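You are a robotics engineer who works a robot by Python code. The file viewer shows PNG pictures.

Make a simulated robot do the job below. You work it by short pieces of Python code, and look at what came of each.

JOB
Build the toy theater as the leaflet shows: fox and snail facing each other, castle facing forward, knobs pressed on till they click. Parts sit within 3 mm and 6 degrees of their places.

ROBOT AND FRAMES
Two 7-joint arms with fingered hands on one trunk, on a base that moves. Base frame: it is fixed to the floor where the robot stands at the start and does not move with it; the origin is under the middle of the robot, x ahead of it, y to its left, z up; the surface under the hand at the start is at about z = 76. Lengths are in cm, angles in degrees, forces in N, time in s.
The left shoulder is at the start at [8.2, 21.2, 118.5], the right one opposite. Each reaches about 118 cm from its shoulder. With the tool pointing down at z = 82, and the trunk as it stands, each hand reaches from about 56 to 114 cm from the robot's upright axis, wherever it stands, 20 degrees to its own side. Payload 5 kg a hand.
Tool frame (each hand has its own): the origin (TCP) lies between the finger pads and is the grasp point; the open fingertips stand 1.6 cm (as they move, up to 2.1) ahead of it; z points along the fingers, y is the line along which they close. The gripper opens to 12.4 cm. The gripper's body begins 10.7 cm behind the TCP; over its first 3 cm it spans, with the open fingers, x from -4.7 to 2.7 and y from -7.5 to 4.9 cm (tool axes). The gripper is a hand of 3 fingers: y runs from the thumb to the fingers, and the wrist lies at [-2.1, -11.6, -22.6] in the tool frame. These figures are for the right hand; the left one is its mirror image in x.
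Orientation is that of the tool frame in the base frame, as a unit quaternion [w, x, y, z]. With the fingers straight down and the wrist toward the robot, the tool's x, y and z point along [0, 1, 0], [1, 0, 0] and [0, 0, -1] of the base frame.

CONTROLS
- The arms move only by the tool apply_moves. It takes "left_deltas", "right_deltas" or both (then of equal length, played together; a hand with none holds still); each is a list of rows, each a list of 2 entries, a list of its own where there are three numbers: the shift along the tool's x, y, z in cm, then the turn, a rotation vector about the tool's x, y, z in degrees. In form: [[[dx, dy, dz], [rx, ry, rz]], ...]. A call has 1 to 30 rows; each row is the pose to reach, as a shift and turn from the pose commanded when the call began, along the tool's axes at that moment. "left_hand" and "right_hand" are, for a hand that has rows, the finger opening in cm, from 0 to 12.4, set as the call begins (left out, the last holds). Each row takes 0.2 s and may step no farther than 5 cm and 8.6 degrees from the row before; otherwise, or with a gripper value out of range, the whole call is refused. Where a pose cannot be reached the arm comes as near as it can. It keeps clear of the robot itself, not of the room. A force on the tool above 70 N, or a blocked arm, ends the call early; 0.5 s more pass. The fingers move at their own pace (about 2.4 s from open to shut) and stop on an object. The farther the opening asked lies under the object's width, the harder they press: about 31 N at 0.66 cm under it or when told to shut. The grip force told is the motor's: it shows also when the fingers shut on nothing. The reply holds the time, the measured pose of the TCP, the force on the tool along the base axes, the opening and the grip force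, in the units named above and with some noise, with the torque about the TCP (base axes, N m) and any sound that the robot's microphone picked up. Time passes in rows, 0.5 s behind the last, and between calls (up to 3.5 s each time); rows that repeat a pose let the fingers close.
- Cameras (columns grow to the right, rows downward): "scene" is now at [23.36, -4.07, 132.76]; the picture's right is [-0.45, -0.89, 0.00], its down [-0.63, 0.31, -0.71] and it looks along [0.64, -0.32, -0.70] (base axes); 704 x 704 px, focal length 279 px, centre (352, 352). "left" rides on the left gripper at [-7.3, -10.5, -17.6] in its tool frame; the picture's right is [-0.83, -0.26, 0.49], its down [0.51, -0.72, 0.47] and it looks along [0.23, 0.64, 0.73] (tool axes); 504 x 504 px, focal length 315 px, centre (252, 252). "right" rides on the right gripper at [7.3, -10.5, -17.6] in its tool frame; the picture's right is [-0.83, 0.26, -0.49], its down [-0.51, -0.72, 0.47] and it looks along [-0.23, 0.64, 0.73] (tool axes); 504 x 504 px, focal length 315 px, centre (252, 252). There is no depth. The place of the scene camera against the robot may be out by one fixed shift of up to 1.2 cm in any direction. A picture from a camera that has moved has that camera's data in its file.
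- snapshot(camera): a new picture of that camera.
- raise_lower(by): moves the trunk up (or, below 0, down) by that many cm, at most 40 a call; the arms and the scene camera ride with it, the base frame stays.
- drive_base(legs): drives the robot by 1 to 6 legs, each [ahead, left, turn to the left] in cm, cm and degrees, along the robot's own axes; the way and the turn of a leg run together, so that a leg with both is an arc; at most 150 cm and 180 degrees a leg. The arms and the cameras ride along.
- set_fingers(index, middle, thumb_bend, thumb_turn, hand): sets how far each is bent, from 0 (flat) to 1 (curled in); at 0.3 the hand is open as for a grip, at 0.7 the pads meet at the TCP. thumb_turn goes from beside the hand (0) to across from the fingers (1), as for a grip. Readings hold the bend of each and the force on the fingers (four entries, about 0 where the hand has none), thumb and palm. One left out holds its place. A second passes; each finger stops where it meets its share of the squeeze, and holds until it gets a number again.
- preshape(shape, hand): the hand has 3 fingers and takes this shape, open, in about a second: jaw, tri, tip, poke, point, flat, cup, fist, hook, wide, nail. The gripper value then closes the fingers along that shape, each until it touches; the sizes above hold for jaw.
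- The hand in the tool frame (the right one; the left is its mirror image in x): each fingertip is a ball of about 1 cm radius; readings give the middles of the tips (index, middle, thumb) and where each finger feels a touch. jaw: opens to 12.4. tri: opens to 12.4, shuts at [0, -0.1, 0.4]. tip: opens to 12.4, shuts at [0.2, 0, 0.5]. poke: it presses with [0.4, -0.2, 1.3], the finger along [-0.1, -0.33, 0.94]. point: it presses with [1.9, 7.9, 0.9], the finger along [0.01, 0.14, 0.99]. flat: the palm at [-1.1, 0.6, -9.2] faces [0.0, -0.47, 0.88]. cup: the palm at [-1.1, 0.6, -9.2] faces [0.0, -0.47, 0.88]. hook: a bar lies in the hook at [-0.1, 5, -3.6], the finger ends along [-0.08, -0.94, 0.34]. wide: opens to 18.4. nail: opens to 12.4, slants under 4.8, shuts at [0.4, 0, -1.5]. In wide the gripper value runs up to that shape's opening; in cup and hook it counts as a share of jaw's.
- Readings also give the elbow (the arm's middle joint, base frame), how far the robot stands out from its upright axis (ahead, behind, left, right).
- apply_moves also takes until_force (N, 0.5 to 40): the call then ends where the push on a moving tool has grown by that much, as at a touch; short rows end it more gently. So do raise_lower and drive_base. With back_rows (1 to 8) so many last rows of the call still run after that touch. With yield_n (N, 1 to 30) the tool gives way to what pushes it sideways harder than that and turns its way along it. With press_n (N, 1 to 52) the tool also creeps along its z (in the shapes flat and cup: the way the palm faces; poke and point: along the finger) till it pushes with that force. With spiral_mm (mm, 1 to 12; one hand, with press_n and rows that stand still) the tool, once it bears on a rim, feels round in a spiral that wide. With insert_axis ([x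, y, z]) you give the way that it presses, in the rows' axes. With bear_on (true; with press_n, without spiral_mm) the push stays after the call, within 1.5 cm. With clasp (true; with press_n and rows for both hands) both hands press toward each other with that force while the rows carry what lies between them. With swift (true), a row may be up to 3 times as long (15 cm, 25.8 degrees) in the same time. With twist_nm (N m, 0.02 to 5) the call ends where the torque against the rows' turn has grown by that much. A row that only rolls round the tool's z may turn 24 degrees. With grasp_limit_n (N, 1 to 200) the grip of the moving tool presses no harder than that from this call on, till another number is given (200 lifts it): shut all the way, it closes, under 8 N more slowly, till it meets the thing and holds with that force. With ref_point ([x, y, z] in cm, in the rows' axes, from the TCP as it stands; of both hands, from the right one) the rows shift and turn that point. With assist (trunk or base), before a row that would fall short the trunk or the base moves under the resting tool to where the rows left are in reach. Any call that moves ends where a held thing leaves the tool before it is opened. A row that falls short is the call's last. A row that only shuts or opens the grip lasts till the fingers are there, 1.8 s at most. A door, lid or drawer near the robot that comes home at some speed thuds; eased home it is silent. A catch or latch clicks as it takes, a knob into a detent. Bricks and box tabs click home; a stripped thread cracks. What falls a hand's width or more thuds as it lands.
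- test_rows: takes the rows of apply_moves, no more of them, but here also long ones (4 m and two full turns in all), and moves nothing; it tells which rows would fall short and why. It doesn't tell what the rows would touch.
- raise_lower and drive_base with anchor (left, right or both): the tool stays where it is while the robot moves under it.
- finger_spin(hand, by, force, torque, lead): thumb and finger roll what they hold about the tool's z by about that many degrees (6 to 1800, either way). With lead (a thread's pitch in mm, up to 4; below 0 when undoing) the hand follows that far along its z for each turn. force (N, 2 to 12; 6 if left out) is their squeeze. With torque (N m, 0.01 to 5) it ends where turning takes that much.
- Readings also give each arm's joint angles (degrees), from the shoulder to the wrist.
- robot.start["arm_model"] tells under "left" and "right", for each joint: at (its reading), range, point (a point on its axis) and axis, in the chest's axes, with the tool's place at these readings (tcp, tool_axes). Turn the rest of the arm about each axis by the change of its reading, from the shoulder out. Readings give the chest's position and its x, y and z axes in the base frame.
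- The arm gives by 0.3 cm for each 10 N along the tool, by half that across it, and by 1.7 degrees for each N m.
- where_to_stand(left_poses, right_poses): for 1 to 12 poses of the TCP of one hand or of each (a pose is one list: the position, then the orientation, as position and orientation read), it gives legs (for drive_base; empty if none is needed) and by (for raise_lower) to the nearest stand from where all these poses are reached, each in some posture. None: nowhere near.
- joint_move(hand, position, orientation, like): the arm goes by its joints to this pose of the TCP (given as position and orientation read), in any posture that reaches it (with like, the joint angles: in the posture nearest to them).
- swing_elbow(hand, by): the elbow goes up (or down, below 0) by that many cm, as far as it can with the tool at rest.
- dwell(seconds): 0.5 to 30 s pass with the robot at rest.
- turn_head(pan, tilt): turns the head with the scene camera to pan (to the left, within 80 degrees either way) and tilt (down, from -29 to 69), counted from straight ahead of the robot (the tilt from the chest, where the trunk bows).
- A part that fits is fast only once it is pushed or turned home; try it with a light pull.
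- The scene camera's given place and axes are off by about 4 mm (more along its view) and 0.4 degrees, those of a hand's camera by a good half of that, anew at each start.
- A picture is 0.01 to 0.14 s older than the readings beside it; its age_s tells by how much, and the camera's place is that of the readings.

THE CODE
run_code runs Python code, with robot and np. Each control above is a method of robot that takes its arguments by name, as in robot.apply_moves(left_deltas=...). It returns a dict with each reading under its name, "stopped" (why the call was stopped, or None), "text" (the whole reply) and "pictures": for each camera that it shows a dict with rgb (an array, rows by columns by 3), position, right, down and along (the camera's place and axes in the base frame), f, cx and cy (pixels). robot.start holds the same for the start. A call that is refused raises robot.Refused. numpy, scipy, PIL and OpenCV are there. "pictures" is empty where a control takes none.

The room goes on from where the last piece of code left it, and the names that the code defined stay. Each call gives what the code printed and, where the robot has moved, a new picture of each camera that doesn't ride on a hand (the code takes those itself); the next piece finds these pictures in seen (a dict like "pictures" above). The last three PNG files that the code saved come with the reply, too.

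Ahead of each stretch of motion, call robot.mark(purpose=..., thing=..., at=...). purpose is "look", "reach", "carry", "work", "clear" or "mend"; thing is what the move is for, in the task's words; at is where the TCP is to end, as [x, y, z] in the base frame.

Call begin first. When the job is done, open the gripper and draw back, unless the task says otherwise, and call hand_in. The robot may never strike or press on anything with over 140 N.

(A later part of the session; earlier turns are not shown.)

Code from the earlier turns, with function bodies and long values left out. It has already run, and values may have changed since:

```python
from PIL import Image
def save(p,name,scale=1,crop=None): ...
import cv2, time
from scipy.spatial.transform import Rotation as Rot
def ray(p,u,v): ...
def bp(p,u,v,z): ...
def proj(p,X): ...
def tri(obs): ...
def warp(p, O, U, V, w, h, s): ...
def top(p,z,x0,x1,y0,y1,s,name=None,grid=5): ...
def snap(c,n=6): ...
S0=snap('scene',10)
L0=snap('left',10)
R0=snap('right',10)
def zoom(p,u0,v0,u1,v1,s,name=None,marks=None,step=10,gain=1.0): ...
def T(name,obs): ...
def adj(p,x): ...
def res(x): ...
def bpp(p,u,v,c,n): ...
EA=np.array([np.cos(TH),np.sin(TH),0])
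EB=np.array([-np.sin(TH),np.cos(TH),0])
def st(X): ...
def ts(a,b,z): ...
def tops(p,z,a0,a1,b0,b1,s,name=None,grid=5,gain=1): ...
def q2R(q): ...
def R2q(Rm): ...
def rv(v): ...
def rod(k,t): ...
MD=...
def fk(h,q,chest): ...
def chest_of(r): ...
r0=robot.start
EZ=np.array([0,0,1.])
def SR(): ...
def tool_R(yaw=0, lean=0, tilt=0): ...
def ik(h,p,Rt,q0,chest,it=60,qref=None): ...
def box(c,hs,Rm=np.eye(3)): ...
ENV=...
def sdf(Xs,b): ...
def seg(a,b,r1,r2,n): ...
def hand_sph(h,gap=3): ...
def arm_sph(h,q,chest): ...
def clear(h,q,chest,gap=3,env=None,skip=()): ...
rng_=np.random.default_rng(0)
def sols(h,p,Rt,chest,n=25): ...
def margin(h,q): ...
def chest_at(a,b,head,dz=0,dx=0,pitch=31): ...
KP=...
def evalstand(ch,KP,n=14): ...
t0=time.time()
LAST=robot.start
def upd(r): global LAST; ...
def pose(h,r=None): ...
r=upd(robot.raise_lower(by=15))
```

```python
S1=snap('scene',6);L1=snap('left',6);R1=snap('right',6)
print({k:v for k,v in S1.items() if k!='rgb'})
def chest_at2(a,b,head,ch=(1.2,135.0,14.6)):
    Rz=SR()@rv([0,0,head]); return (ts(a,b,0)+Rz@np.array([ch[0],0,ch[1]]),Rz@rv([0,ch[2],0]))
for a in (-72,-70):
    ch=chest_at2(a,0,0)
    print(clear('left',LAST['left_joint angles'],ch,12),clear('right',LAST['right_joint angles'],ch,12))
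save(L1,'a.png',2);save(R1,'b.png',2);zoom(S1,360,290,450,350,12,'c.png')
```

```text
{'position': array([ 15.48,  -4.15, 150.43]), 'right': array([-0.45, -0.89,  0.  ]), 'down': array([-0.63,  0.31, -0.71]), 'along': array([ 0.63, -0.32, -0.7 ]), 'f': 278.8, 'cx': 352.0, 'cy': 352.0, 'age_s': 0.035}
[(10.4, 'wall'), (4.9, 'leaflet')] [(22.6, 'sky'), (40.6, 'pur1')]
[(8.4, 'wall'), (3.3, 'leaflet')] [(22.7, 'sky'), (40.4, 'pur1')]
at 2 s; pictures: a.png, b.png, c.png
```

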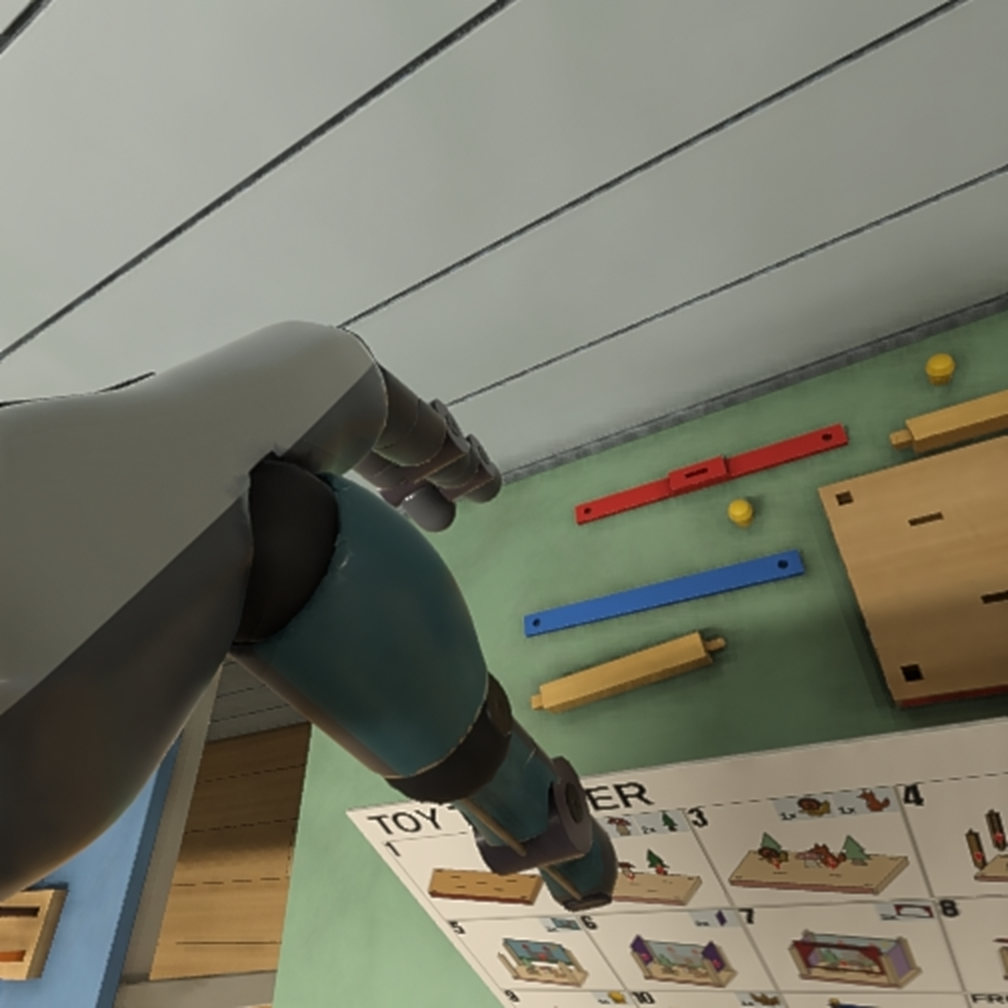

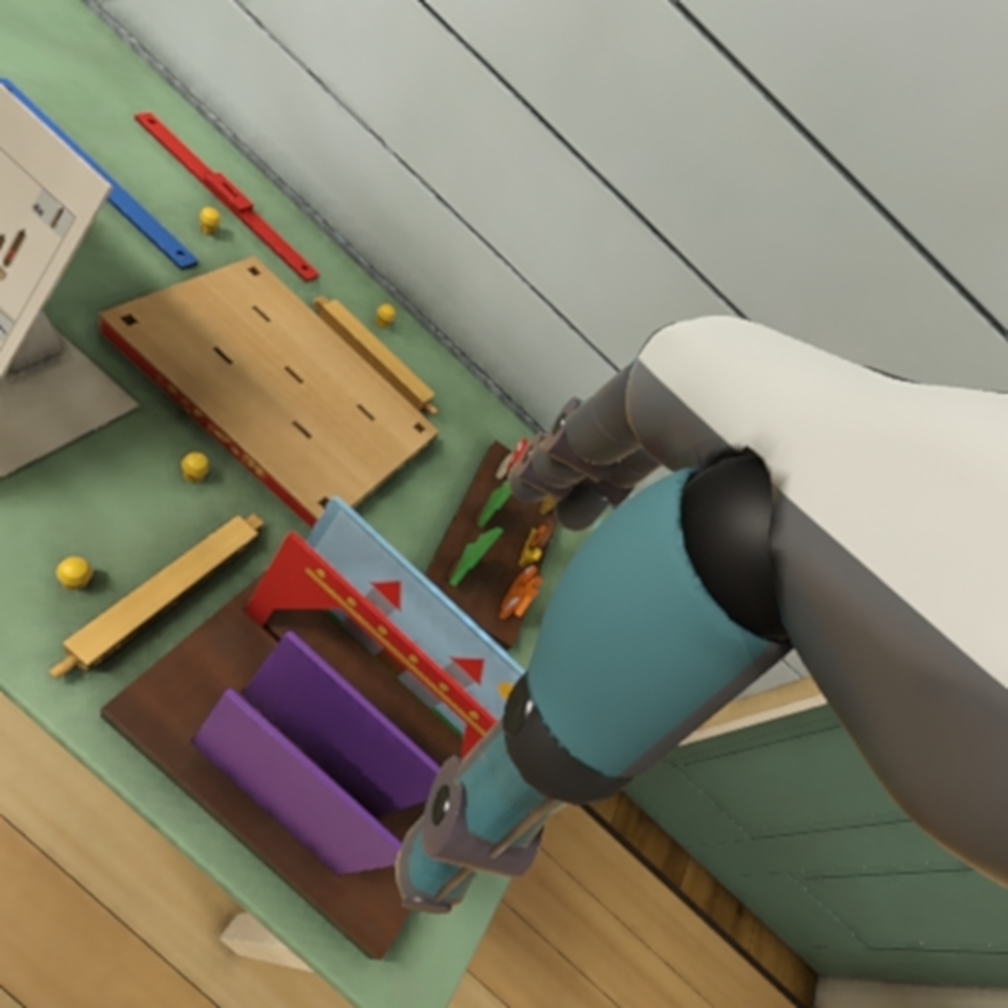

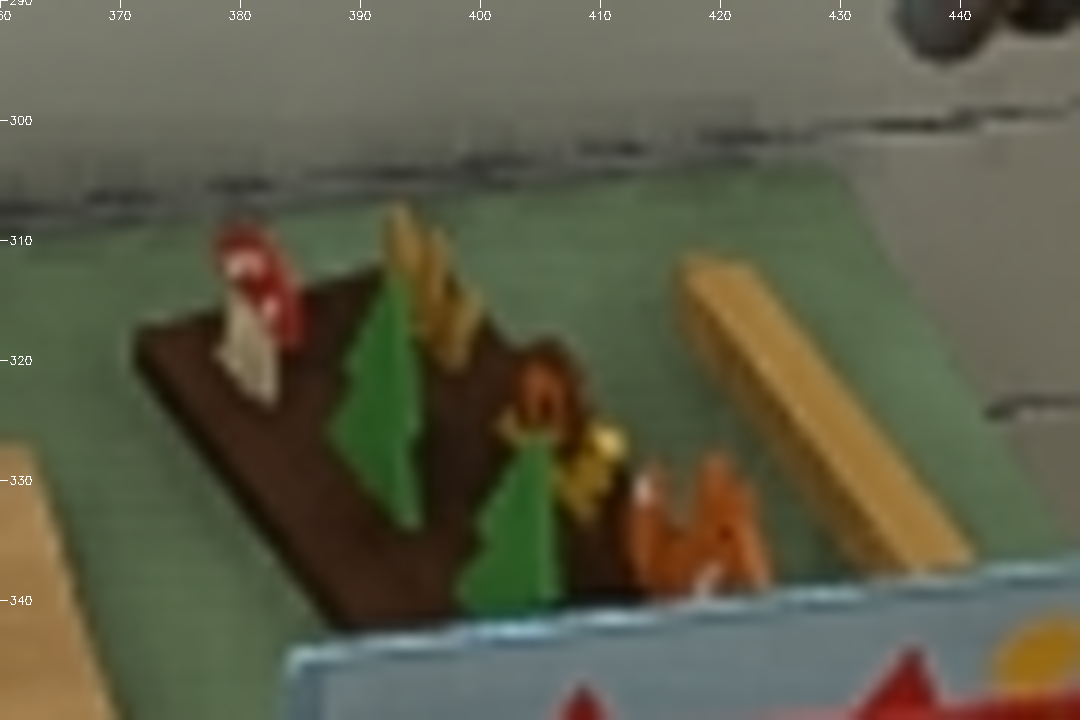

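```python
r=upd(robot.drive_base(legs=[[17.4,-8.0,-16]])); print(r['text'])
r=upd(robot.turn_head(pan=-4,tilt=50)); 
S2=snap('scene',8);L2=snap('left',6);R2=snap('right',6)
print({k:v for k,v in S2.items() if k!='rgb'})
x,y,hd=LAST['robot x, y, heading']; print(st([x,y,0]),hd)
save(L2,'a.png',2);save(R2,'b.png',2);zoom(S2,200,240,540,460,4,'c.png',step=20)
```

```text
t: 4.6
left_position: [91.46, -32.63, 118.47]
left_orientation: [-0.001, 0.8, 0.6, 0.0]
left_contact_force: [0.3, -0.3, -0.2]
left_ft_torque: [0.02, -0.04, 0.01]
left_finger_gap: 12.36
left_grasp_force: 0.1
left_shape: jaw
left_bend: [0.3, 0.3, 0.3, 0.97]
left_finger forces: [0.0, 0.0, 0.1, 0.0, 0.1, 0.0]
left_fingertips: [[-0.82, 7.1, 0.38], [1.63, 7.1, 0.51], [0.0, -7.21, 0.14]]
left_joint angles: [69.0, 3.3, -27.1, 95.5, 11.5, -109.4, 29.1]
left_elbow: [64.17, -1.32, 109.18]
right_position: [48.94, -70.82, 116.14]
right_orientation: [-0.002, 0.801, 0.599, 0.0]
right_contact_force: [0.9, 0.8, -0.1]
right_ft_torque: [-0.01, -0.03, -0.01]
right_finger_gap: 12.37
right_grasp_force: 0.1
right_shape: jaw
right_bend: [0.3, 0.3, 0.3, 0.97]
right_finger forces: [0.0, 0.0, 0.0, 0.1, 0.0, 0.0]
right_fingertips: [[0.84, 7.1, 0.39], [-1.55, 7.24, 0.47], [-0.05, -7.14, 0.2]]
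right_joint angles: [12.2, 143.3, -30.9, 130.2, 67.9, -4.4, 65.9]
right_elbow: [8.75, -61.77, 171.61]
trunk travel left (down, up): [-52.9, 3.5]
robot x, y, heading: [15.72, -10.27, -16.3]
stands out: [88.5, 26.0, 29.8, 62.1]
chest position: [16.85, -10.7, 135.24]
chest axes: [[0.9288, -0.2724, -0.2512], [0.2814, 0.9596, 0.0001], [0.2411, -0.0708, 0.9679]]
head pan, tilt: [-26.5, 44.7]
{'position': array([ 30.56, -15.37, 149.65]), 'right': array([-0.35, -0.94,  0.  ]), 'down': array([-0.72,  0.27, -0.64]), 'along': array([ 0.6 , -0.22, -0.77]), 'f': 278.8, 'cx': 352.0, 'cy': 352.0, 'age_s': 0.018}
[-73.86   0.05   0.  ] -16.3
at 6 s; pictures: scene, a.png, b.png, c.png
```

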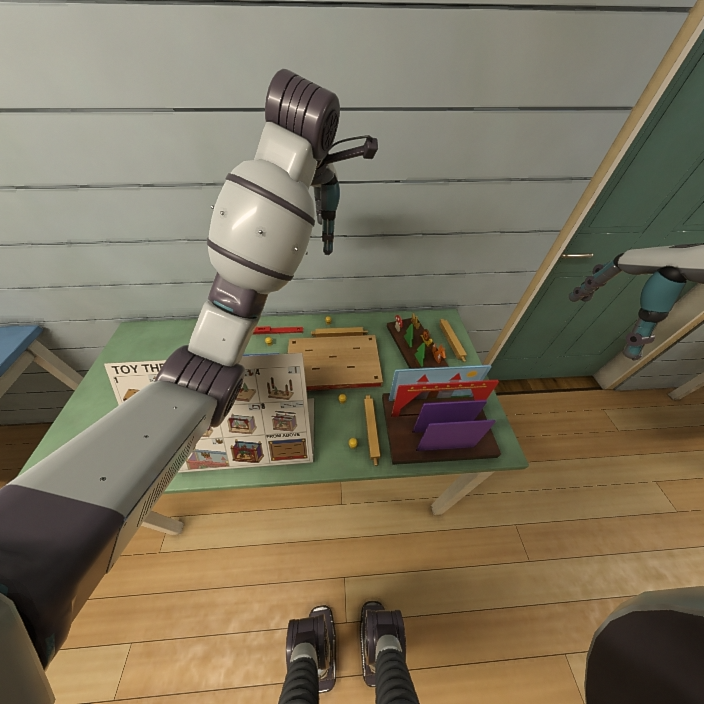

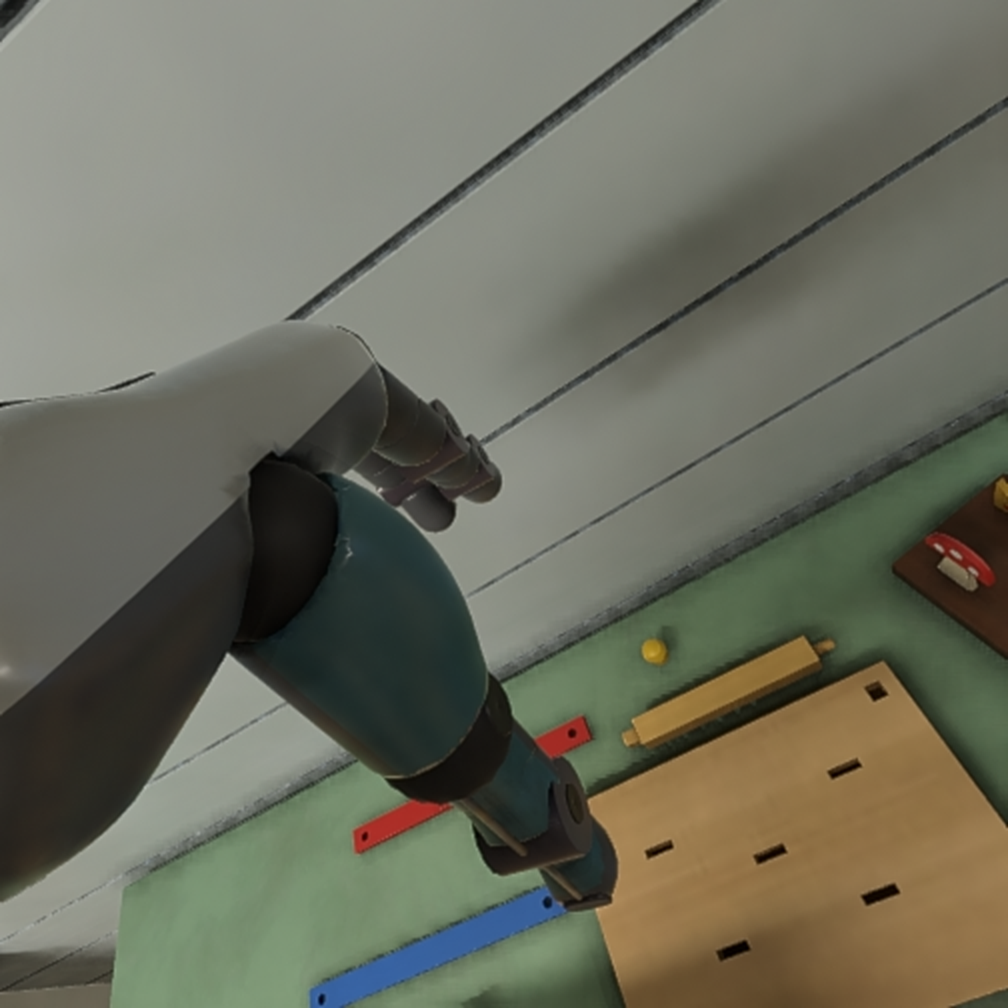

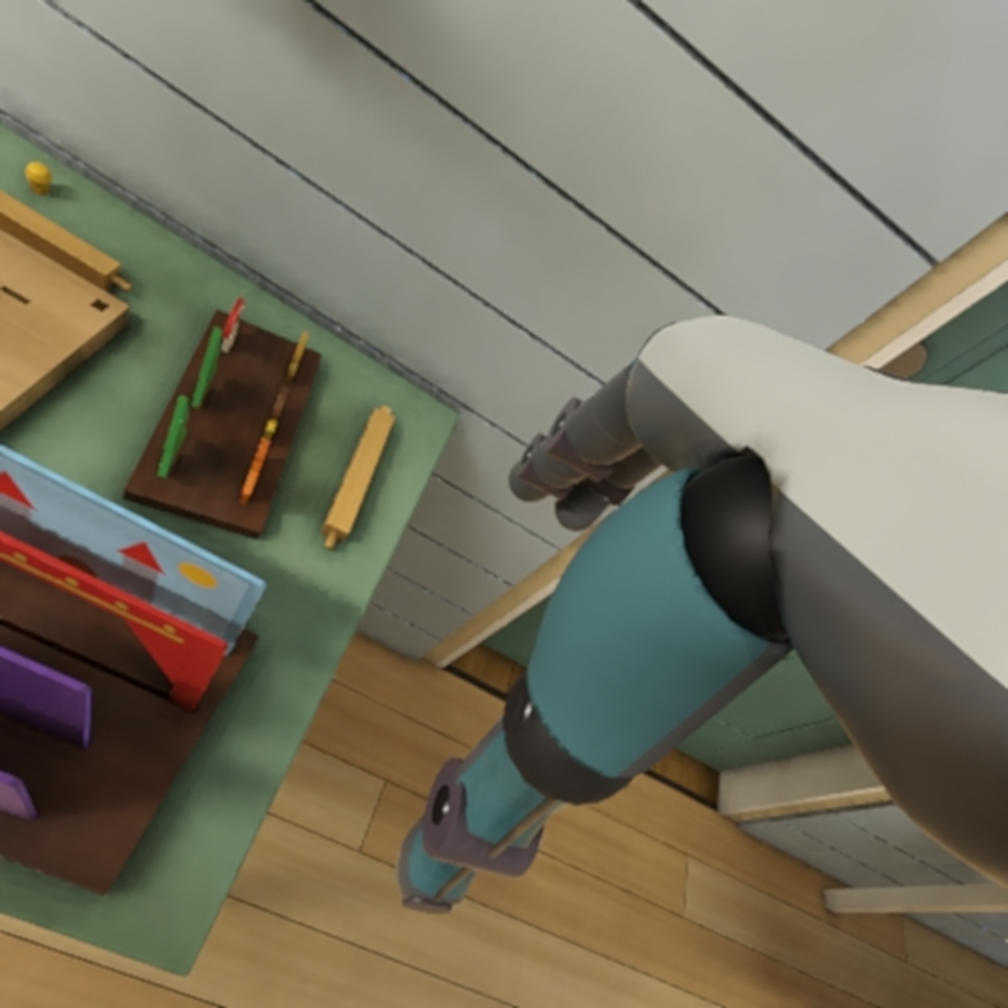

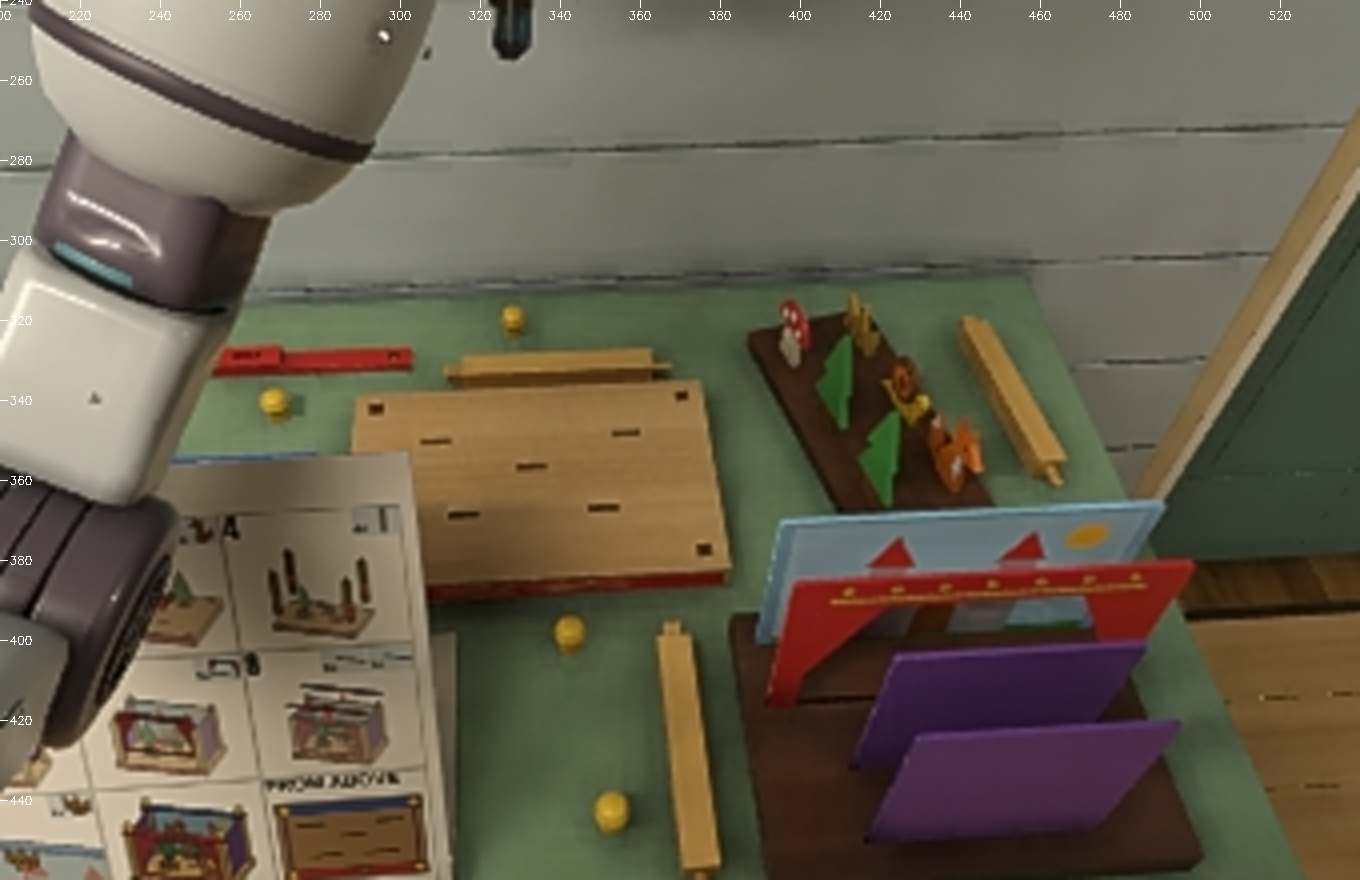

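```python
from scipy.ndimage import map_coordinates, gaussian_filter1d
for i in range(3):
    p=robot.snapshot(camera='right')['pictures']['right']; print(repr(list(p['position'])),list(p['along']))
for p,nm in ((S0,'scene'),(S1,'scene'),(S2,'scene'),(L0,'left'),(L1,'left'),(L2,'left'),(R0,'right'),(R1,'right'),(R2,'right')): p['cam']=nm
_snap=snap
def snap(c,n=6):
    p=_snap(c,n); p['cam']=c
    if c!='scene': p['tcp']=pose(c)
    return p
CAL={'left':np.zeros(6),'right':np.zeros(6),'scene':np.zeros(6)}
def cc(p,cal=None):
    x=(cal or CAL)[p['cam']]
    M=np.stack([p['right'],p['down'],p['along']],1); U,_,Vt=np.linalg.svd(M); M=U@Vt
    q=dict(p); q['position']=np.array(p['position'])+M@x[:3]; M2=M@rv(x[3:6])
    q['right'],q['down'],q['along']=M2.T
    return q
def sample(p,uv):
    if 'f32' not in p: p['f32']=p['rgb'].astype(np.float32)
    sh=uv.shape[:-1]; m=(uv.reshape(1,-1,2)-0.5).astype(np.float32)
    return cv2.remap(p['f32'],m[...,0],m[...,1],cv2.INTER_CUBIC,borderMode=cv2.BORDER_REPLICATE).reshape(sh+(3,))
def find_edge(p,A,B,search=2.5,w=None,frac=0.7,pol=0,nseg=1):
    # A,B image points; returns list of (uv, strength); pol=+1: brighter on the left-normal side
    A=np.array(A);B=np.array(B); L=np.linalg.norm(B-A); t=(B-A)/L; nrm=np.array([-t[1],t[0]]); out=[]
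    s=np.arange(-search-1,search+1.01,0.1)
    bounds=np.linspace(0.5-frac/2,0.5+frac/2,nseg+1)
    for k in range(nseg):
        ts_=np.linspace(bounds[k],bounds[k+1],max(3,int(L*frac/nseg*1.5)))
        uv=A+(B-A)*ts_[:,None,None]+nrm*s[None,:,None]
        if uv.min()<1 or uv.max()>p['rgb'].shape[0]-1: continue
        prof=sample(p,uv).mean(0); g=gaussian_filter1d(prof,4,axis=0,order=1,mode='nearest')*10
        if w is None and pol==0: gm=np.linalg.norm(g,axis=1)
        else: gm=(g@(np.array(w,float) if w is not None else np.ones(3)/1.7))*(pol if pol else 1)
        if w is not None and pol==0: gm=np.abs(gm)
        gm=gm[10:-10]; i=int(np.argmax(gm))
        if i==0 or i==len(gm)-1: continue
        d=0.5*(gm[i-1]-gm[i+1])/(gm[i-1]-2*gm[i]+gm[i+1]-1e-9)
        out.append((A+(B-A)*ts_.mean()+nrm*(s[10+i]+0.1*d),gm[i]))
    return out
def ldist(a,b,uv):
    t=(b-a)/np.linalg.norm(b-a,axis=-1,keepdims=True); d=uv-a; return t[...,0]*d[...,1]-t[...,1]*d[...,0]
HOLES={'BL':(8.2,13.2,.62,.62),'BR':(8.2,-13.2,.62,.62),'FL':(-8.2,13.2,.62,.62),'FR':(-8.2,-13.2,.62,.62),'tl':(4.1,8,.3,1.25),'tr':(4.1,-8,.3,1.25),'m':(0.9,0,.3,1.25),'fl':(-3.7,5.6,.3,1.25),'fr':(-3.7,-5.6,.3,1.25)}
ZS=78.35
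def hole_center(p,k,pc=None):
    pc=pc or cc(p); a,b,ha,hb=HOLES[k]
    c=np.array([a,b],float)
    for it,srch in enumerate((3.0,1.5,1.2)):
        cs=[(c[0]+ha,c[1]+hb),(c[0]+ha,c[1]-hb),(c[0]-ha,c[1]-hb),(c[0]-ha,c[1]+hb)]
        uv=[proj(pc,ts(x,y,ZS)) for x,y in cs]; e=[]
        for i in range(4):
            o=find_edge(p,uv[i],uv[(i+1)%4],srch,pol=-1,frac=0.5)
            if not o or o[0][1]<6: return None
            e.append(st(bp(pc,*o[0][0],ZS)))
        c=np.array([(e[0][0]+e[2][0])/2,(e[1][1]+e[3][1])/2]); sz=(e[0][0]-e[2][0],e[3][1]-e[1][1])
    return proj(pc,ts(c[0],c[1],ZS)),c,np.array(sz)
VIEWS={'L0':(L0,['BL','tl']),'L1':(L1,['BL','FL','tl']),'L2':(L2,['BR','tl','tr','m','fl','fr']),'R0':(R0,['BL','BR','FL','tl','tr','m','fl','fr']),'R1':(R1,['BL','BR','FL','tl','tr','m','fl','fr']),'R2':(R2,['BR','tr'])}
OBS=[]
def addobs(nm,p,ks):
    for k in ks:
        o=hole_center(p,k)
        print(nm,k,None if o is None else (o[0],o[1]-HOLES[k][:2],o[2]))
        if o is not None: OBS.append((nm,p,k,o[0]))
for nm,(p,ks) in VIEWS.items(): addobs(nm,p,ks)
```

```text
[np.float64(41.03), np.float64(-60.72), np.float64(133.74)] [np.float64(0.5493), np.float64(-0.4025), np.float64(-0.7323)]
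[np.float64(41.03), np.float64(-60.72), np.float64(133.74)] [np.float64(0.5493), np.float64(-0.4025), np.float64(-0.7323)]
[np.float64(41.03), np.float64(-60.72), np.float64(133.74)] [np.float64(0.5493), np.float64(-0.4025), np.float64(-0.7323)]
L0 BL (array([410.95, 200.2 ]), array([-0.12, -0.01]), array([1.23, 1.23]))
L0 tl (array([460.57, 208.55]), array([-0.04, -0.02]), array([0.65, 2.46]))
L1 BL (array([422.22, 249.25]), array([-0.  ,  0.01]), array([1.2, 1.2]))
L1 FL (array([456.04, 336.56]), array([-0.02,  0.04]), array([1.22, 1.2 ]))
L1 tl (array([462.87, 259.7 ]), array([0.09, 0.01]), array([0.61, 2.47]))
L2 BR (array([438.05, 345.55]), array([-0.36, -0.16]), array([1.24, 1.21]))
L2 tl (array([329.63, 424.6 ]), array([-0.21, -0.07]), array([0.63, 2.44]))
L2 tr (array([422.16, 384.37]), array([-0.26, -0.13]), array([0.65, 2.41]))
L2 m (array([384.97, 426.94]), array([-0.25, -0.08]), array([0.65, 2.46]))
L2 fl (array([366.54, 475.25]), array([-0.26, -0.04]), array([0.62, 2.44]))
L2 fr None
R0 BL (array([143.1 ,  79.06]), array([-0.03, -0.04]), array([1.05, 1.21]))
R0 BR (array([239.39, 171.6 ]), array([-0.09, -0.13]), array([0.99, 1.16]))
R0 FL (array([71.03, 96.3 ]), array([-0.05,  0.12]), array([1.11, 1.16]))
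R0 tl (array([148.13, 101.93]), array([ 0.06, -0.01]), array([0.58, 2.53]))
R0 tr (array([209.2 , 160.49]), array([ 0.  , -0.06]), array([0.6 , 2.48]))
R0 m (array([167.87, 136.4 ]), array([ 0.03, -0.03]), array([0.56, 2.48]))
R0 fl (array([126.77, 121.64]), array([0.05, 0.04]), array([0.53, 2.49]))
R0 fr (array([173.7 , 166.43]), array([-0.02,  0.02]), array([0.53, 2.41]))
R1 BL (array([127.05, 135.66]), array([-0.17, -0.16]), array([1.  , 1.18]))
R1 BR (array([209.76, 213.93]), array([-0.19, -0.19]), array([1.04, 1.15]))
R1 FL (array([ 64.59, 159.97]), array([-0.15, -0.02]), array([1.1 , 1.14]))
R1 tl (array([130.78, 156.99]), array([-0.06, -0.11]), array([0.59, 2.51]))
R1 tr (array([182.9 , 206.27]), array([-0.1 , -0.14]), array([0.61, 2.47]))
R1 m (array([147.  , 187.51]), array([-0.07, -0.11]), array([0.58, 2.46]))
R1 fl (array([111.48, 177.88]), array([-0.08, -0.08]), array([0.52, 2.44]))
R1 fr (array([151.05, 214.88]), array([-0.09, -0.06]), array([0.56, 2.44]))
R2 BR (array([ 49.98, 152.72]), array([-0.51, -0.14]), array([1.07, 1.16]))
R2 tr None
at 6 s; pictures: none, as the robot has not moved
```

```python
a=zoom(R2,50,135,210,285,6);b=zoom(L2,430,225,504,335,6);c=zoom(S2,380,305,475,375,10)
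Image.fromarray(a).save('a.png');Image.fromarray(b).save('b.png');Image.fromarray(c).save('c.png')
CAMT={'left':(np.array([-7.3,-10.5,-17.6]),np.array([[-0.83,-0.26,0.49],[0.51,-0.72,0.47],[0.23,0.64,0.73]])),'right':(np.array([7.3,-10.5,-17.6]),np.array([[-0.83,0.26,-0.49],[-0.51,-0.72,0.47],[-0.23,0.64,0.73]]))}
def vcam(h,p,Rm):
    o,M=CAMT[h]; return dict(position=p+Rm@o,right=Rm@M[0],down=Rm@M[1],along=Rm@M[2],f=314.9,cx=252,cy=252)
ch=chest_of(LAST)
for X,yaw in [((6,25,93),-65),((6,25,93),-55),((8,24,93),-70)]:
    v=vcam('left',ts(*X),tool_R(yaw)); print(X,yaw,{k:tuple(np.round(proj(v,ts(HOLES[k][0],HOLES[k][1],ZS))).astype(int).tolist()) for k in HOLES})
for q in sols('left',ts(6,25,93),tool_R(-65),ch,30): print(np.round(q),clear('left',q,ch,12),st(fk('left',q,ch)[2][3]))
```

```text
(6, 25, 93) -65 {'BL': (305, 264), 'BR': (310, 120), 'FL': (462, 240), 'FR': (423, 78), 'tl': (337, 222), 'tr': (335, 134), 'm': (360, 167), 'fl': (403, 191), 'fr': (393, 126)}
(6, 25, 93) -55 {'BL': (321, 260), 'BR': (352, 106), 'FL': (492, 261), 'FR': (485, 71), 'tl': (362, 221), 'tr': (376, 124), 'm': (396, 165), 'fl': (438, 198), 'fr': (441, 124)}
(8, 24, 93) -70 {'BL': (313, 270), 'BR': (303, 128), 'FL': (474, 235), 'FR': (412, 81), 'tl': (342, 226), 'tr': (330, 139), 'm': (359, 170), 'fl': (407, 191), 'fr': (389, 129)}
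[ 79.  46. -72.  74. 100. -57. -47.] [(12.0, 'leaflet'), (6.9, 'leaflet')] [-37.75  53.   120.42]
[-60. 146.  32.  74.  -4.  32.  95.] [(12.0, 'leaflet'), (16.6, 'leaflet')] [-30.47  46.08 142.86]
[ 60.  34. -33.  74.  75. -77. -48.] [(12.0, 'leaflet'), (0.5, 'leaflet')] [-39.52  46.44 108.4 ]
[-61. 145.  34.  74.  -9.  32.  97.] [(12.0, 'leaflet'), (16.7, 'leaflet')] [-30.78  46.78 142.21]
[ 111.   42. -127.   74.  144.  -36.  -65.] [(12.0, 'leaflet'), (14.7, 'leaflet')] [-33.06  50.9  136.74]
[ 55.  25. -15.  74.  61. -88. -53.] [(12.0, 'leaflet'), (-2.1, 'leaflet')] [-39.45  39.99 103.52]
[  54.   11.    5.   74. -139.  100.  118.] [(12.0, 'leaflet'), (-3.4, 'leaflet')] [-38.16  30.02 100.55]
[ 63.  38. -40.  74.  80. -73. -47.] [(12.0, 'leaflet'), (1.6, 'leaflet')] [-39.35  48.33 110.58]
[-65. 141.  44.  74. 155. -34. -72.] [(12.0, 'leaflet'), (15.8, 'leaflet')] [-32.1   49.37 139.21]
[-63. 143.  39.  74. 163. -33. -77.] [(12.0, 'leaflet'), (16.5, 'leaflet')] [-31.48  48.21 140.69]
[ 78. -22.  70.  74. 151. 105.  73.] [(12.0, 'leaflet'), (5.7, 'leaflet')] [-29.34   6.16 115.42]
[ 58.  32. -28.  74.  71. -80. -49.] [(12.0, 'leaflet'), (-0.3, 'leaflet')] [-39.58  44.91 106.94]
[ 55.  26. -17.  74.  62. -87. -52.] [(12.0, 'leaflet'), (-1.9, 'leaflet')] [-39.5   40.75 103.95]
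[  54.    6.   12.   74. -146.  103.  113.] [(12.0, 'leaflet'), (-3.3, 'leaflet')] [-37.45  26.53 100.5 ]
[  57.   30.  -23.   74. -112.   83.  130.] [(12.0, 'leaflet'), (-1.0, 'leaflet')] [-39.59  43.28 105.62]
[ 103.   45. -112.   74.  -51.   41.  123.] [(12.0, 'leaflet'), (12.7, 'leaflet')] [-34.58  52.7  132.33]
[ 69.  42. -53.  74. -92.  66. 133.] [(12.0, 'leaflet'), (3.9, 'leaflet')] [-38.79  50.99 114.83]
[ 118.   36. -143.   74.  -13.   32.  101.] [(12.0, 'leaflet'), (16.8, 'leaflet')] [-31.15  47.57 141.41]
[-65. 141.  44.  74. -25.  34. 108.] [(12.0, 'leaflet'), (15.8, 'leaflet')] [-32.1   49.37 139.21]
[ 55.  24. -14.  74.  60. -89. -53.] [(12.0, 'leaflet'), (-2.2, 'leaflet')] [-39.42  39.51 103.27]
[-60. 146.  32.  74.  -4.  32.  95.] [(12.0, 'leaflet'), (16.6, 'leaflet')] [-30.47  46.09 142.87]
[114. -15. 133.  74. 102.  74.  51.] [(12.0, 'leaflet'), (14.8, 'wall')] [-24.    11.1  139.88]
[ 68.  42. -51.  74.  87. -67. -47.] [(12.0, 'leaflet'), (3.6, 'leaflet')] [-38.88  50.68 114.22]
[ 89.  47. -89.  74. 110. -50. -50.] [(12.0, 'leaflet'), (9.6, 'leaflet')] [-36.57  53.62 125.45]
[-65. 141.  44.  74. -25.  34. 108.] [(12.0, 'leaflet'), (15.8, 'leaflet')] [-32.1   49.37 139.21]
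at 6 s; pictures: a.png, b.png, c.png
```

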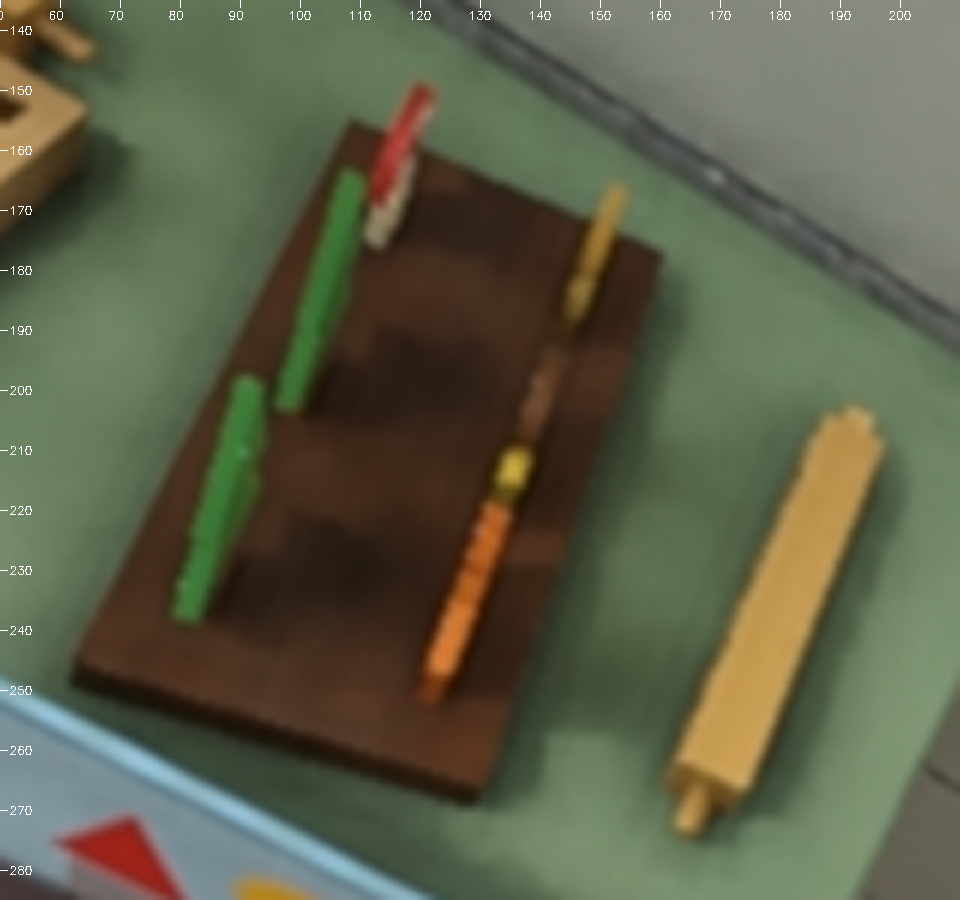

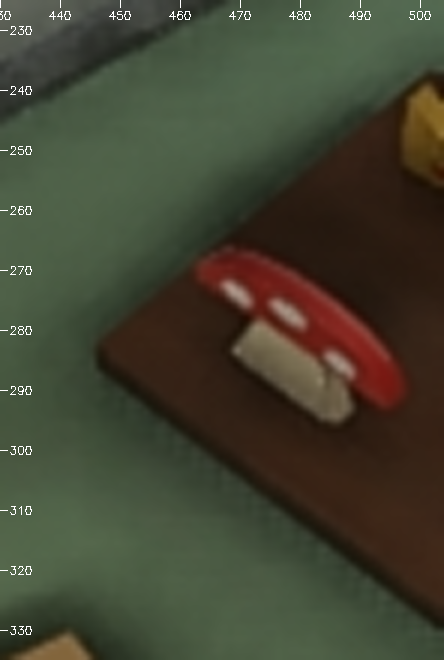

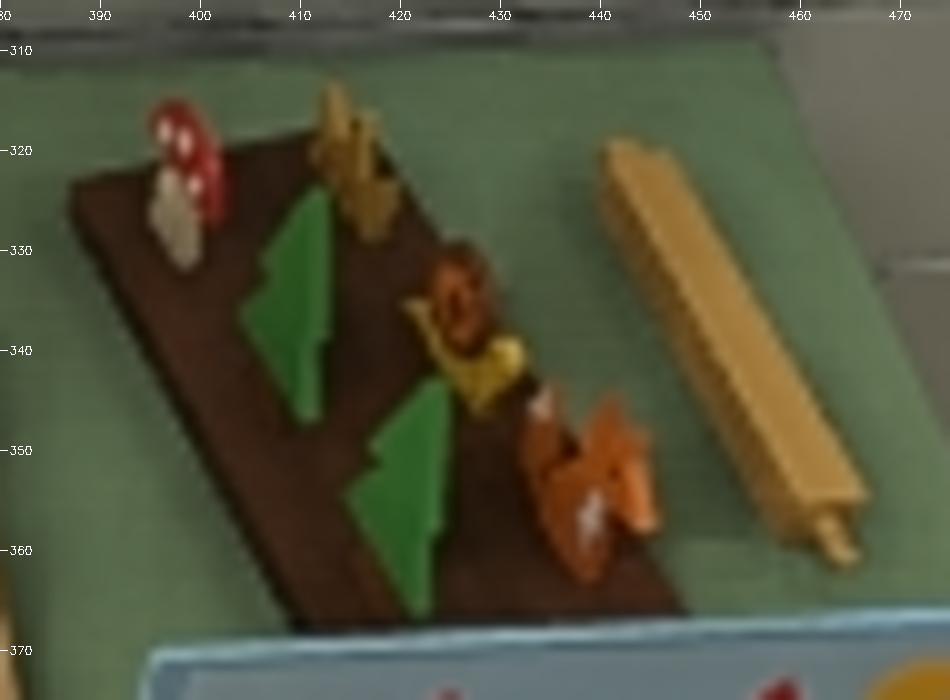

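```python
print(st(tri([(L2,446.5,283.5),(R2,108.5,155)])[0]))
for uv in [(108.5,155),(160.5,177.5),(129.5,267),(62,245.5)]: print('rack',st(bp(R2,*uv,77.3)))
print('mush',st(tri([(L2,487,295),(R2,113,176.5)])[0]),st(tri([(L2,497,290),(R2,113,168)])[0]))
def jsim(h,q0,q1,ch,gap=12,n=11):
    q0=np.array(q0,float);q1=np.array(q1,float)
    for t in np.linspace(0,1,n):
        q=q0+(q1-q0)*t; p,Rm,pts,_=fk(h,q,ch); print(round(t,1),st(p),SR().T@Rm[:,2],clear(h,q,ch,gap),np.round(st(pts[3])))
ql=LAST['left_joint angles']
qa,e=ik('left',ts(6,25,93),tool_R(-65),[111,42,-127,74,144,-36,-65],ch); print(qa,e); jsim('left',ql,qa,ch)
qb,e=ik('left',ts(6,25,93),tool_R(-65),[111,42,-127,74,-36,36,115],ch); print(qb,e); jsim('left',ql,qb,ch)
qr,e=ik('right',ts(11,-25,94),tool_R(-75),[106,34,-110,83,60,-85,135],ch); print(qr,e); jsim('right',LAST['right_joint angles'],qr,ch)
```

```text
[ 16.49 -20.63  77.05]
rack [ 16.25 -20.72  77.3 ]
rack [ 18.78 -32.23  77.3 ]
rack [ -5.51 -37.64  77.3 ]
rack [ -7.98 -26.14  77.3 ]
mush [ 11.96 -24.3   76.82] [ 10.61 -24.53  80.98]
[ 110.88   42.2  -127.04   74.44  143.96  -36.02  -65.19] 0.0019626536230450175
0.0 [  4.93  -0.58 118.77] [-0. -0. -1.] [(12.3, 'wall'), (6.6, 'leaflet')] [-30.  22. 110.]
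0.1 [  4.47  -5.28 117.58] [ 0.04  0.12 -0.99] [(12.8, 'wall'), (7.0, 'leaflet')] [-28.  25. 112.]
0.2 [  3.38  -8.24 114.74] [ 0.07  0.2  -0.98] [(14.7, 'wall'), (8.4, 'leaflet')] [-27.  27. 115.]
0.3 [  2.04  -9.23 110.91] [ 0.08  0.25 -0.96] [(17.3, 'wall'), (10.5, 'leaflet')] [-27.  30. 118.]
0.4 [  0.78  -8.33 106.75] [ 0.07  0.27 -0.96] [(16.5, 'leaflet'), (12.9, 'leaflet')] [-26.  33. 121.]
0.5 [ -0.12  -5.81 102.83] [ 0.03  0.26 -0.96] [(14.7, 'leaflet'), (15.3, 'leaflet')] [-26.  36. 124.]
0.6 [-0.44 -2.02 99.5 ] [-0.02  0.23 -0.97] [(13.8, 'leaflet'), (15.5, 'leaflet')] [-27.  39. 127.]
0.7 [ 0.04  2.84 96.9 ] [-0.07  0.17 -0.98] [(14.3, 'leaflet'), (15.4, 'leaflet')] [-28.  42. 130.]
0.8 [ 1.41  8.79 95.02] [-0.08  0.1  -0.99] [(13.9, 'leaflet'), (15.2, 'leaflet')] [-29.  45. 132.]
0.9 [ 3.55 16.06 93.75] [-0.06  0.04 -1.  ] [(13.0, 'leaflet'), (15.0, 'leaflet')] [-31.  48. 135.]
1.0 [ 6. 25. 93.] [-0.  0. -1.] [(12.0, 'leaflet'), (14.7, 'leaflet')] [-33.  51. 137.]
[ 110.87   42.2  -127.03   74.44  -36.04   36.02  114.8 ] 0.0020493541244347873
0.0 [  4.93  -0.58 118.77] [-0. -0. -1.] [(12.3, 'wall'), (6.6, 'leaflet')] [-30.  22. 110.]
0.1 [ 11.1  -2.9 121.9] [ 0.28  0.03 -0.96] [(7.0, 'wall'), (7.0, 'leaflet')] [-28.  25. 112.]
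0.2 [ 15.87  -5.37 124.93] [ 0.53  0.03 -0.85] [(2.9, 'wall'), (8.4, 'leaflet')] [-27.  27. 115.]
0.3 [ 19.06  -7.99 126.93] [ 0.7  -0.01 -0.71] [(0.5, 'wall'), (10.5, 'leaflet')] [-27.  30. 118.]
0.4 [ 20.74 -10.3  126.98] [ 0.8  -0.1  -0.59] [(-0.4, 'wall'), (12.9, 'leaflet')] [-26.  33. 121.]
0.5 [ 21.17 -11.47 124.5 ] [ 0.82 -0.21 -0.54] [(-0.2, 'wall'), (15.3, 'leaflet')] [-26.  36. 124.]
0.6 [ 20.59 -10.49 119.5 ] [ 0.77 -0.3  -0.57] [(0.7, 'wall'), (15.5, 'leaflet')] [-27.  39. 127.]
0.7 [ 19.05  -6.45 112.63] [ 0.65 -0.34 -0.68] [(2.3, 'wall'), (15.4, 'leaflet')] [-28.  42. 130.]
0.8 [ 16.36   1.07 105.03] [ 0.49 -0.3  -0.82] [(4.8, 'wall'), (15.2, 'leaflet')] [-29.  45. 132.]
0.9 [12.14 11.86 98.07] [ 0.27 -0.17 -0.95] [(8.7, 'wall'), (15.0, 'leaflet')] [-31.  48. 135.]
1.0 [ 6. 25. 93.] [-0.  0. -1.] [(12.0, 'leaflet'), (14.7, 'leaflet')] [-33.  51. 137.]
[ 103.34   26.44 -112.08   70.73   64.58  -88.08  124.7 ] 0.009428554612789082
0.0 [-25.27 -48.86 116.4 ] [ 0.  0. -1.] [(23.1, 'sky'), (41.4, 'pur1')] [-67. -51. 172.]
0.1 [-25.   -57.76 114.42] [ 0.07  0.1  -0.99] [(26.0, 'red'), (41.4, 'pur1')] [-72. -58. 165.]
0.2 [-25.11 -63.53 108.92] [ 0.12  0.22 -0.97] [(24.7, 'red'), (39.1, 'pur1')] [-75. -64. 156.]
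0.3 [-24.18 -65.33 101.15] [ 0.14  0.33 -0.93] [(21.1, 'red'), (34.3, 'red')] [-74. -68. 147.]
0.4 [-21.61 -63.18  92.93] [ 0.13  0.43 -0.89] [(15.8, 'red'), (27.0, 'red')] [-71. -69. 138.]
0.5 [-17.5  -57.85  85.91] [ 0.09  0.5  -0.86] [(10.0, 'red'), (18.2, 'red')] [-65. -69. 130.]
0.6 [-12.39 -50.64  81.25] [ 0.02  0.52 -0.85] [(3.0, 'sky'), (10.2, 'red')] [-57. -66. 125.]
0.7 [ -6.78 -42.95  79.52] [-0.05  0.49 -0.87] [(-1.1, 'table'), (6.2, 'sky')] [-48. -62. 122.]
0.8 [ -0.92 -35.87  80.93] [-0.09  0.38 -0.92] [(0.8, 'table'), (10.7, 'sky')] [-40. -56. 123.]
0.9 [  5.1  -29.95  85.67] [-0.08  0.22 -0.97] [(6.7, 'table'), (16.5, 'sky')] [-32. -48. 127.]
1.0 [ 10.99 -25.    94.01] [ 0.  0. -1.] [(8.2, 'wall'), (12.3, 'wall')] [-27. -40. 132.]
at 6 s; pictures: none, as the robot has not moved
```

```python
ENV['frack']=box([5.4,-29.2,76.5],[12.4,5.9,0.7],rv([0,0,12.5]))
def jeval(h,q0,q1,ch,gap=12,n=13):
    q0=np.array(q0,float);q1=np.array(q1,float); P_=[];C=[]
    for t in np.linspace(0,1,n):
        q=q0+(q1-q0)*t; P_.append(st(fk(h,q,ch)[0])); c=clear(h,q,ch,gap); C.append(min(c))
    P_=np.array(P_); d=P_[-1]-P_[0]; d/=np.linalg.norm(d); off=P_-P_[0]; dev=np.linalg.norm(off-np.outer(off@d,d),axis=1).max()
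    return round(P_[:,2].min(),1),round(dev,1),min(C)
q0=LAST['right_joint angles']
for X,yaw in [((8,-26,100),-77),((5,-28,108),-77),((0,-32,110),-40),((-8,-38,112),0),((-8,-38,112),-40)]:
    print(X,yaw)
    for seed in ([118,35,-135,80,80,-70,135],[95,40,-95,80,50,-90,125],[75,35,-65,80,30,-100,110],[-50,140,30,90,70,-70,130]):
        q,e=ik('right',ts(*X),tool_R(yaw),seed,ch)
        print('   ',np.round(q),round(e,2),jeval('right',q0,q,ch),np.round(st(fk('right',q,ch)[2][3])))
```

```text
(8, -26, 100) -77
    [ 121.   24. -134.   79.   83.  -80.  131.] 0.0 (np.float64(81.6), np.float64(26.7), (-1.8, 'sky')) [-27. -38. 145.]
    [  98.   33.  -95.   79.   55. -102.  123.] 0.01 (np.float64(87.3), np.float64(26.0), (4.7, 'sky')) [-29. -44. 130.]
    [  80.   30.  -65.   79.   32. -113.  110.] 0.01 (np.float64(91.0), np.float64(26.0), (9.7, 'sky')) [-31. -43. 118.]
    [-65. 146.  60.  86.  71. -84. 131.] 2.67 (np.float64(100.6), np.float64(7.4), (13.5, 'wall')) [-30. -46. 140.]
(5, -28, 108) -77
    [ 129.   29. -134.   88.   84.  -84.  130.] 0.0 (np.float64(88.2), np.float64(24.2), (-1.1, 'sky')) [-31. -42. 150.]
    [ 103.   38.  -93.   88.   58. -108.  122.] 0.0 (np.float64(93.3), np.float64(23.1), (4.4, 'sky')) [-31. -48. 134.]
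    [  95.   38.  -81.   88.   50. -113.  118.] 0.0 (np.float64(94.8), np.float64(23.1), (6.3, 'sky')) [-32. -48. 129.]
    [-59. 146.  60.  88.  75. -93. 129.] 0.01 (np.float64(108.0), np.float64(7.3), (13.8, 'wall')) [-31. -46. 144.]
(0, -32, 110) -40
    [ 138.   44. -139.  107.   67.  -66.  106.] 0.0 (np.float64(95.5), np.float64(18.1), (3.9, 'red')) [-39. -53. 153.]
    [107.  55. -96. 107.  53. -88.  94.] 0.0 (np.float64(99.7), np.float64(16.6), (7.4, 'sky')) [-41. -58. 136.]
    [  82.   52.  -63.  107.   41. -100.   83.] 0.0 (np.float64(102.8), np.float64(15.8), (9.5, 'sky')) [-41. -57. 124.]
    [-38. 140.  34. 106.  70. -61. 108.] 0.0 (np.float64(110.0), np.float64(3.1), (18.1, 'sky')) [-39. -51. 156.]
(-8, -38, 112) 0
    [ 151.   66. -146.  116.   68.  -46.   57.] 0.01 (np.float64(102.3), np.float64(12.8), (8.4, 'red')) [-54. -64. 148.]
    [112.  75. -98. 116.  64. -61.  49.] 0.0 (np.float64(106.4), np.float64(11.1), (13.0, 'red')) [-55. -67. 136.]
    [ 80.  73. -62. 116.  61. -69.  44.] 0.0 (np.float64(108.9), np.float64(9.5), (15.3, 'red')) [-55. -66. 129.]
    [-18. 128.  13. 116.  70. -31.  66.] 0.0 (np.float64(112.0), np.float64(0.7), (17.7, 'sky')) [-52. -59. 158.]
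(-8, -38, 112) -40
    [ 148.   56. -145.  118.   64.  -69.  104.] 0.0 (np.float64(98.9), np.float64(15.8), (3.4, 'sky')) [-48. -60. 152.]
    [109.  67. -95. 118.  54. -89.  92.] 0.0 (np.float64(103.6), np.float64(13.3), (10.8, 'red')) [-49. -64. 136.]
    [ 79.  64. -59. 118.  46. -99.  83.] 0.0 (np.float64(106.5), np.float64(11.7), (13.2, 'red')) [-49. -63. 126.]
    [-27. 129.  27. 118.  66. -63. 107.] 0.0 (np.float64(111.7), np.float64(1.5), (17.5, 'sky')) [-48. -57. 156.]
at 6 s; pictures: none, as the robot has not moved
```

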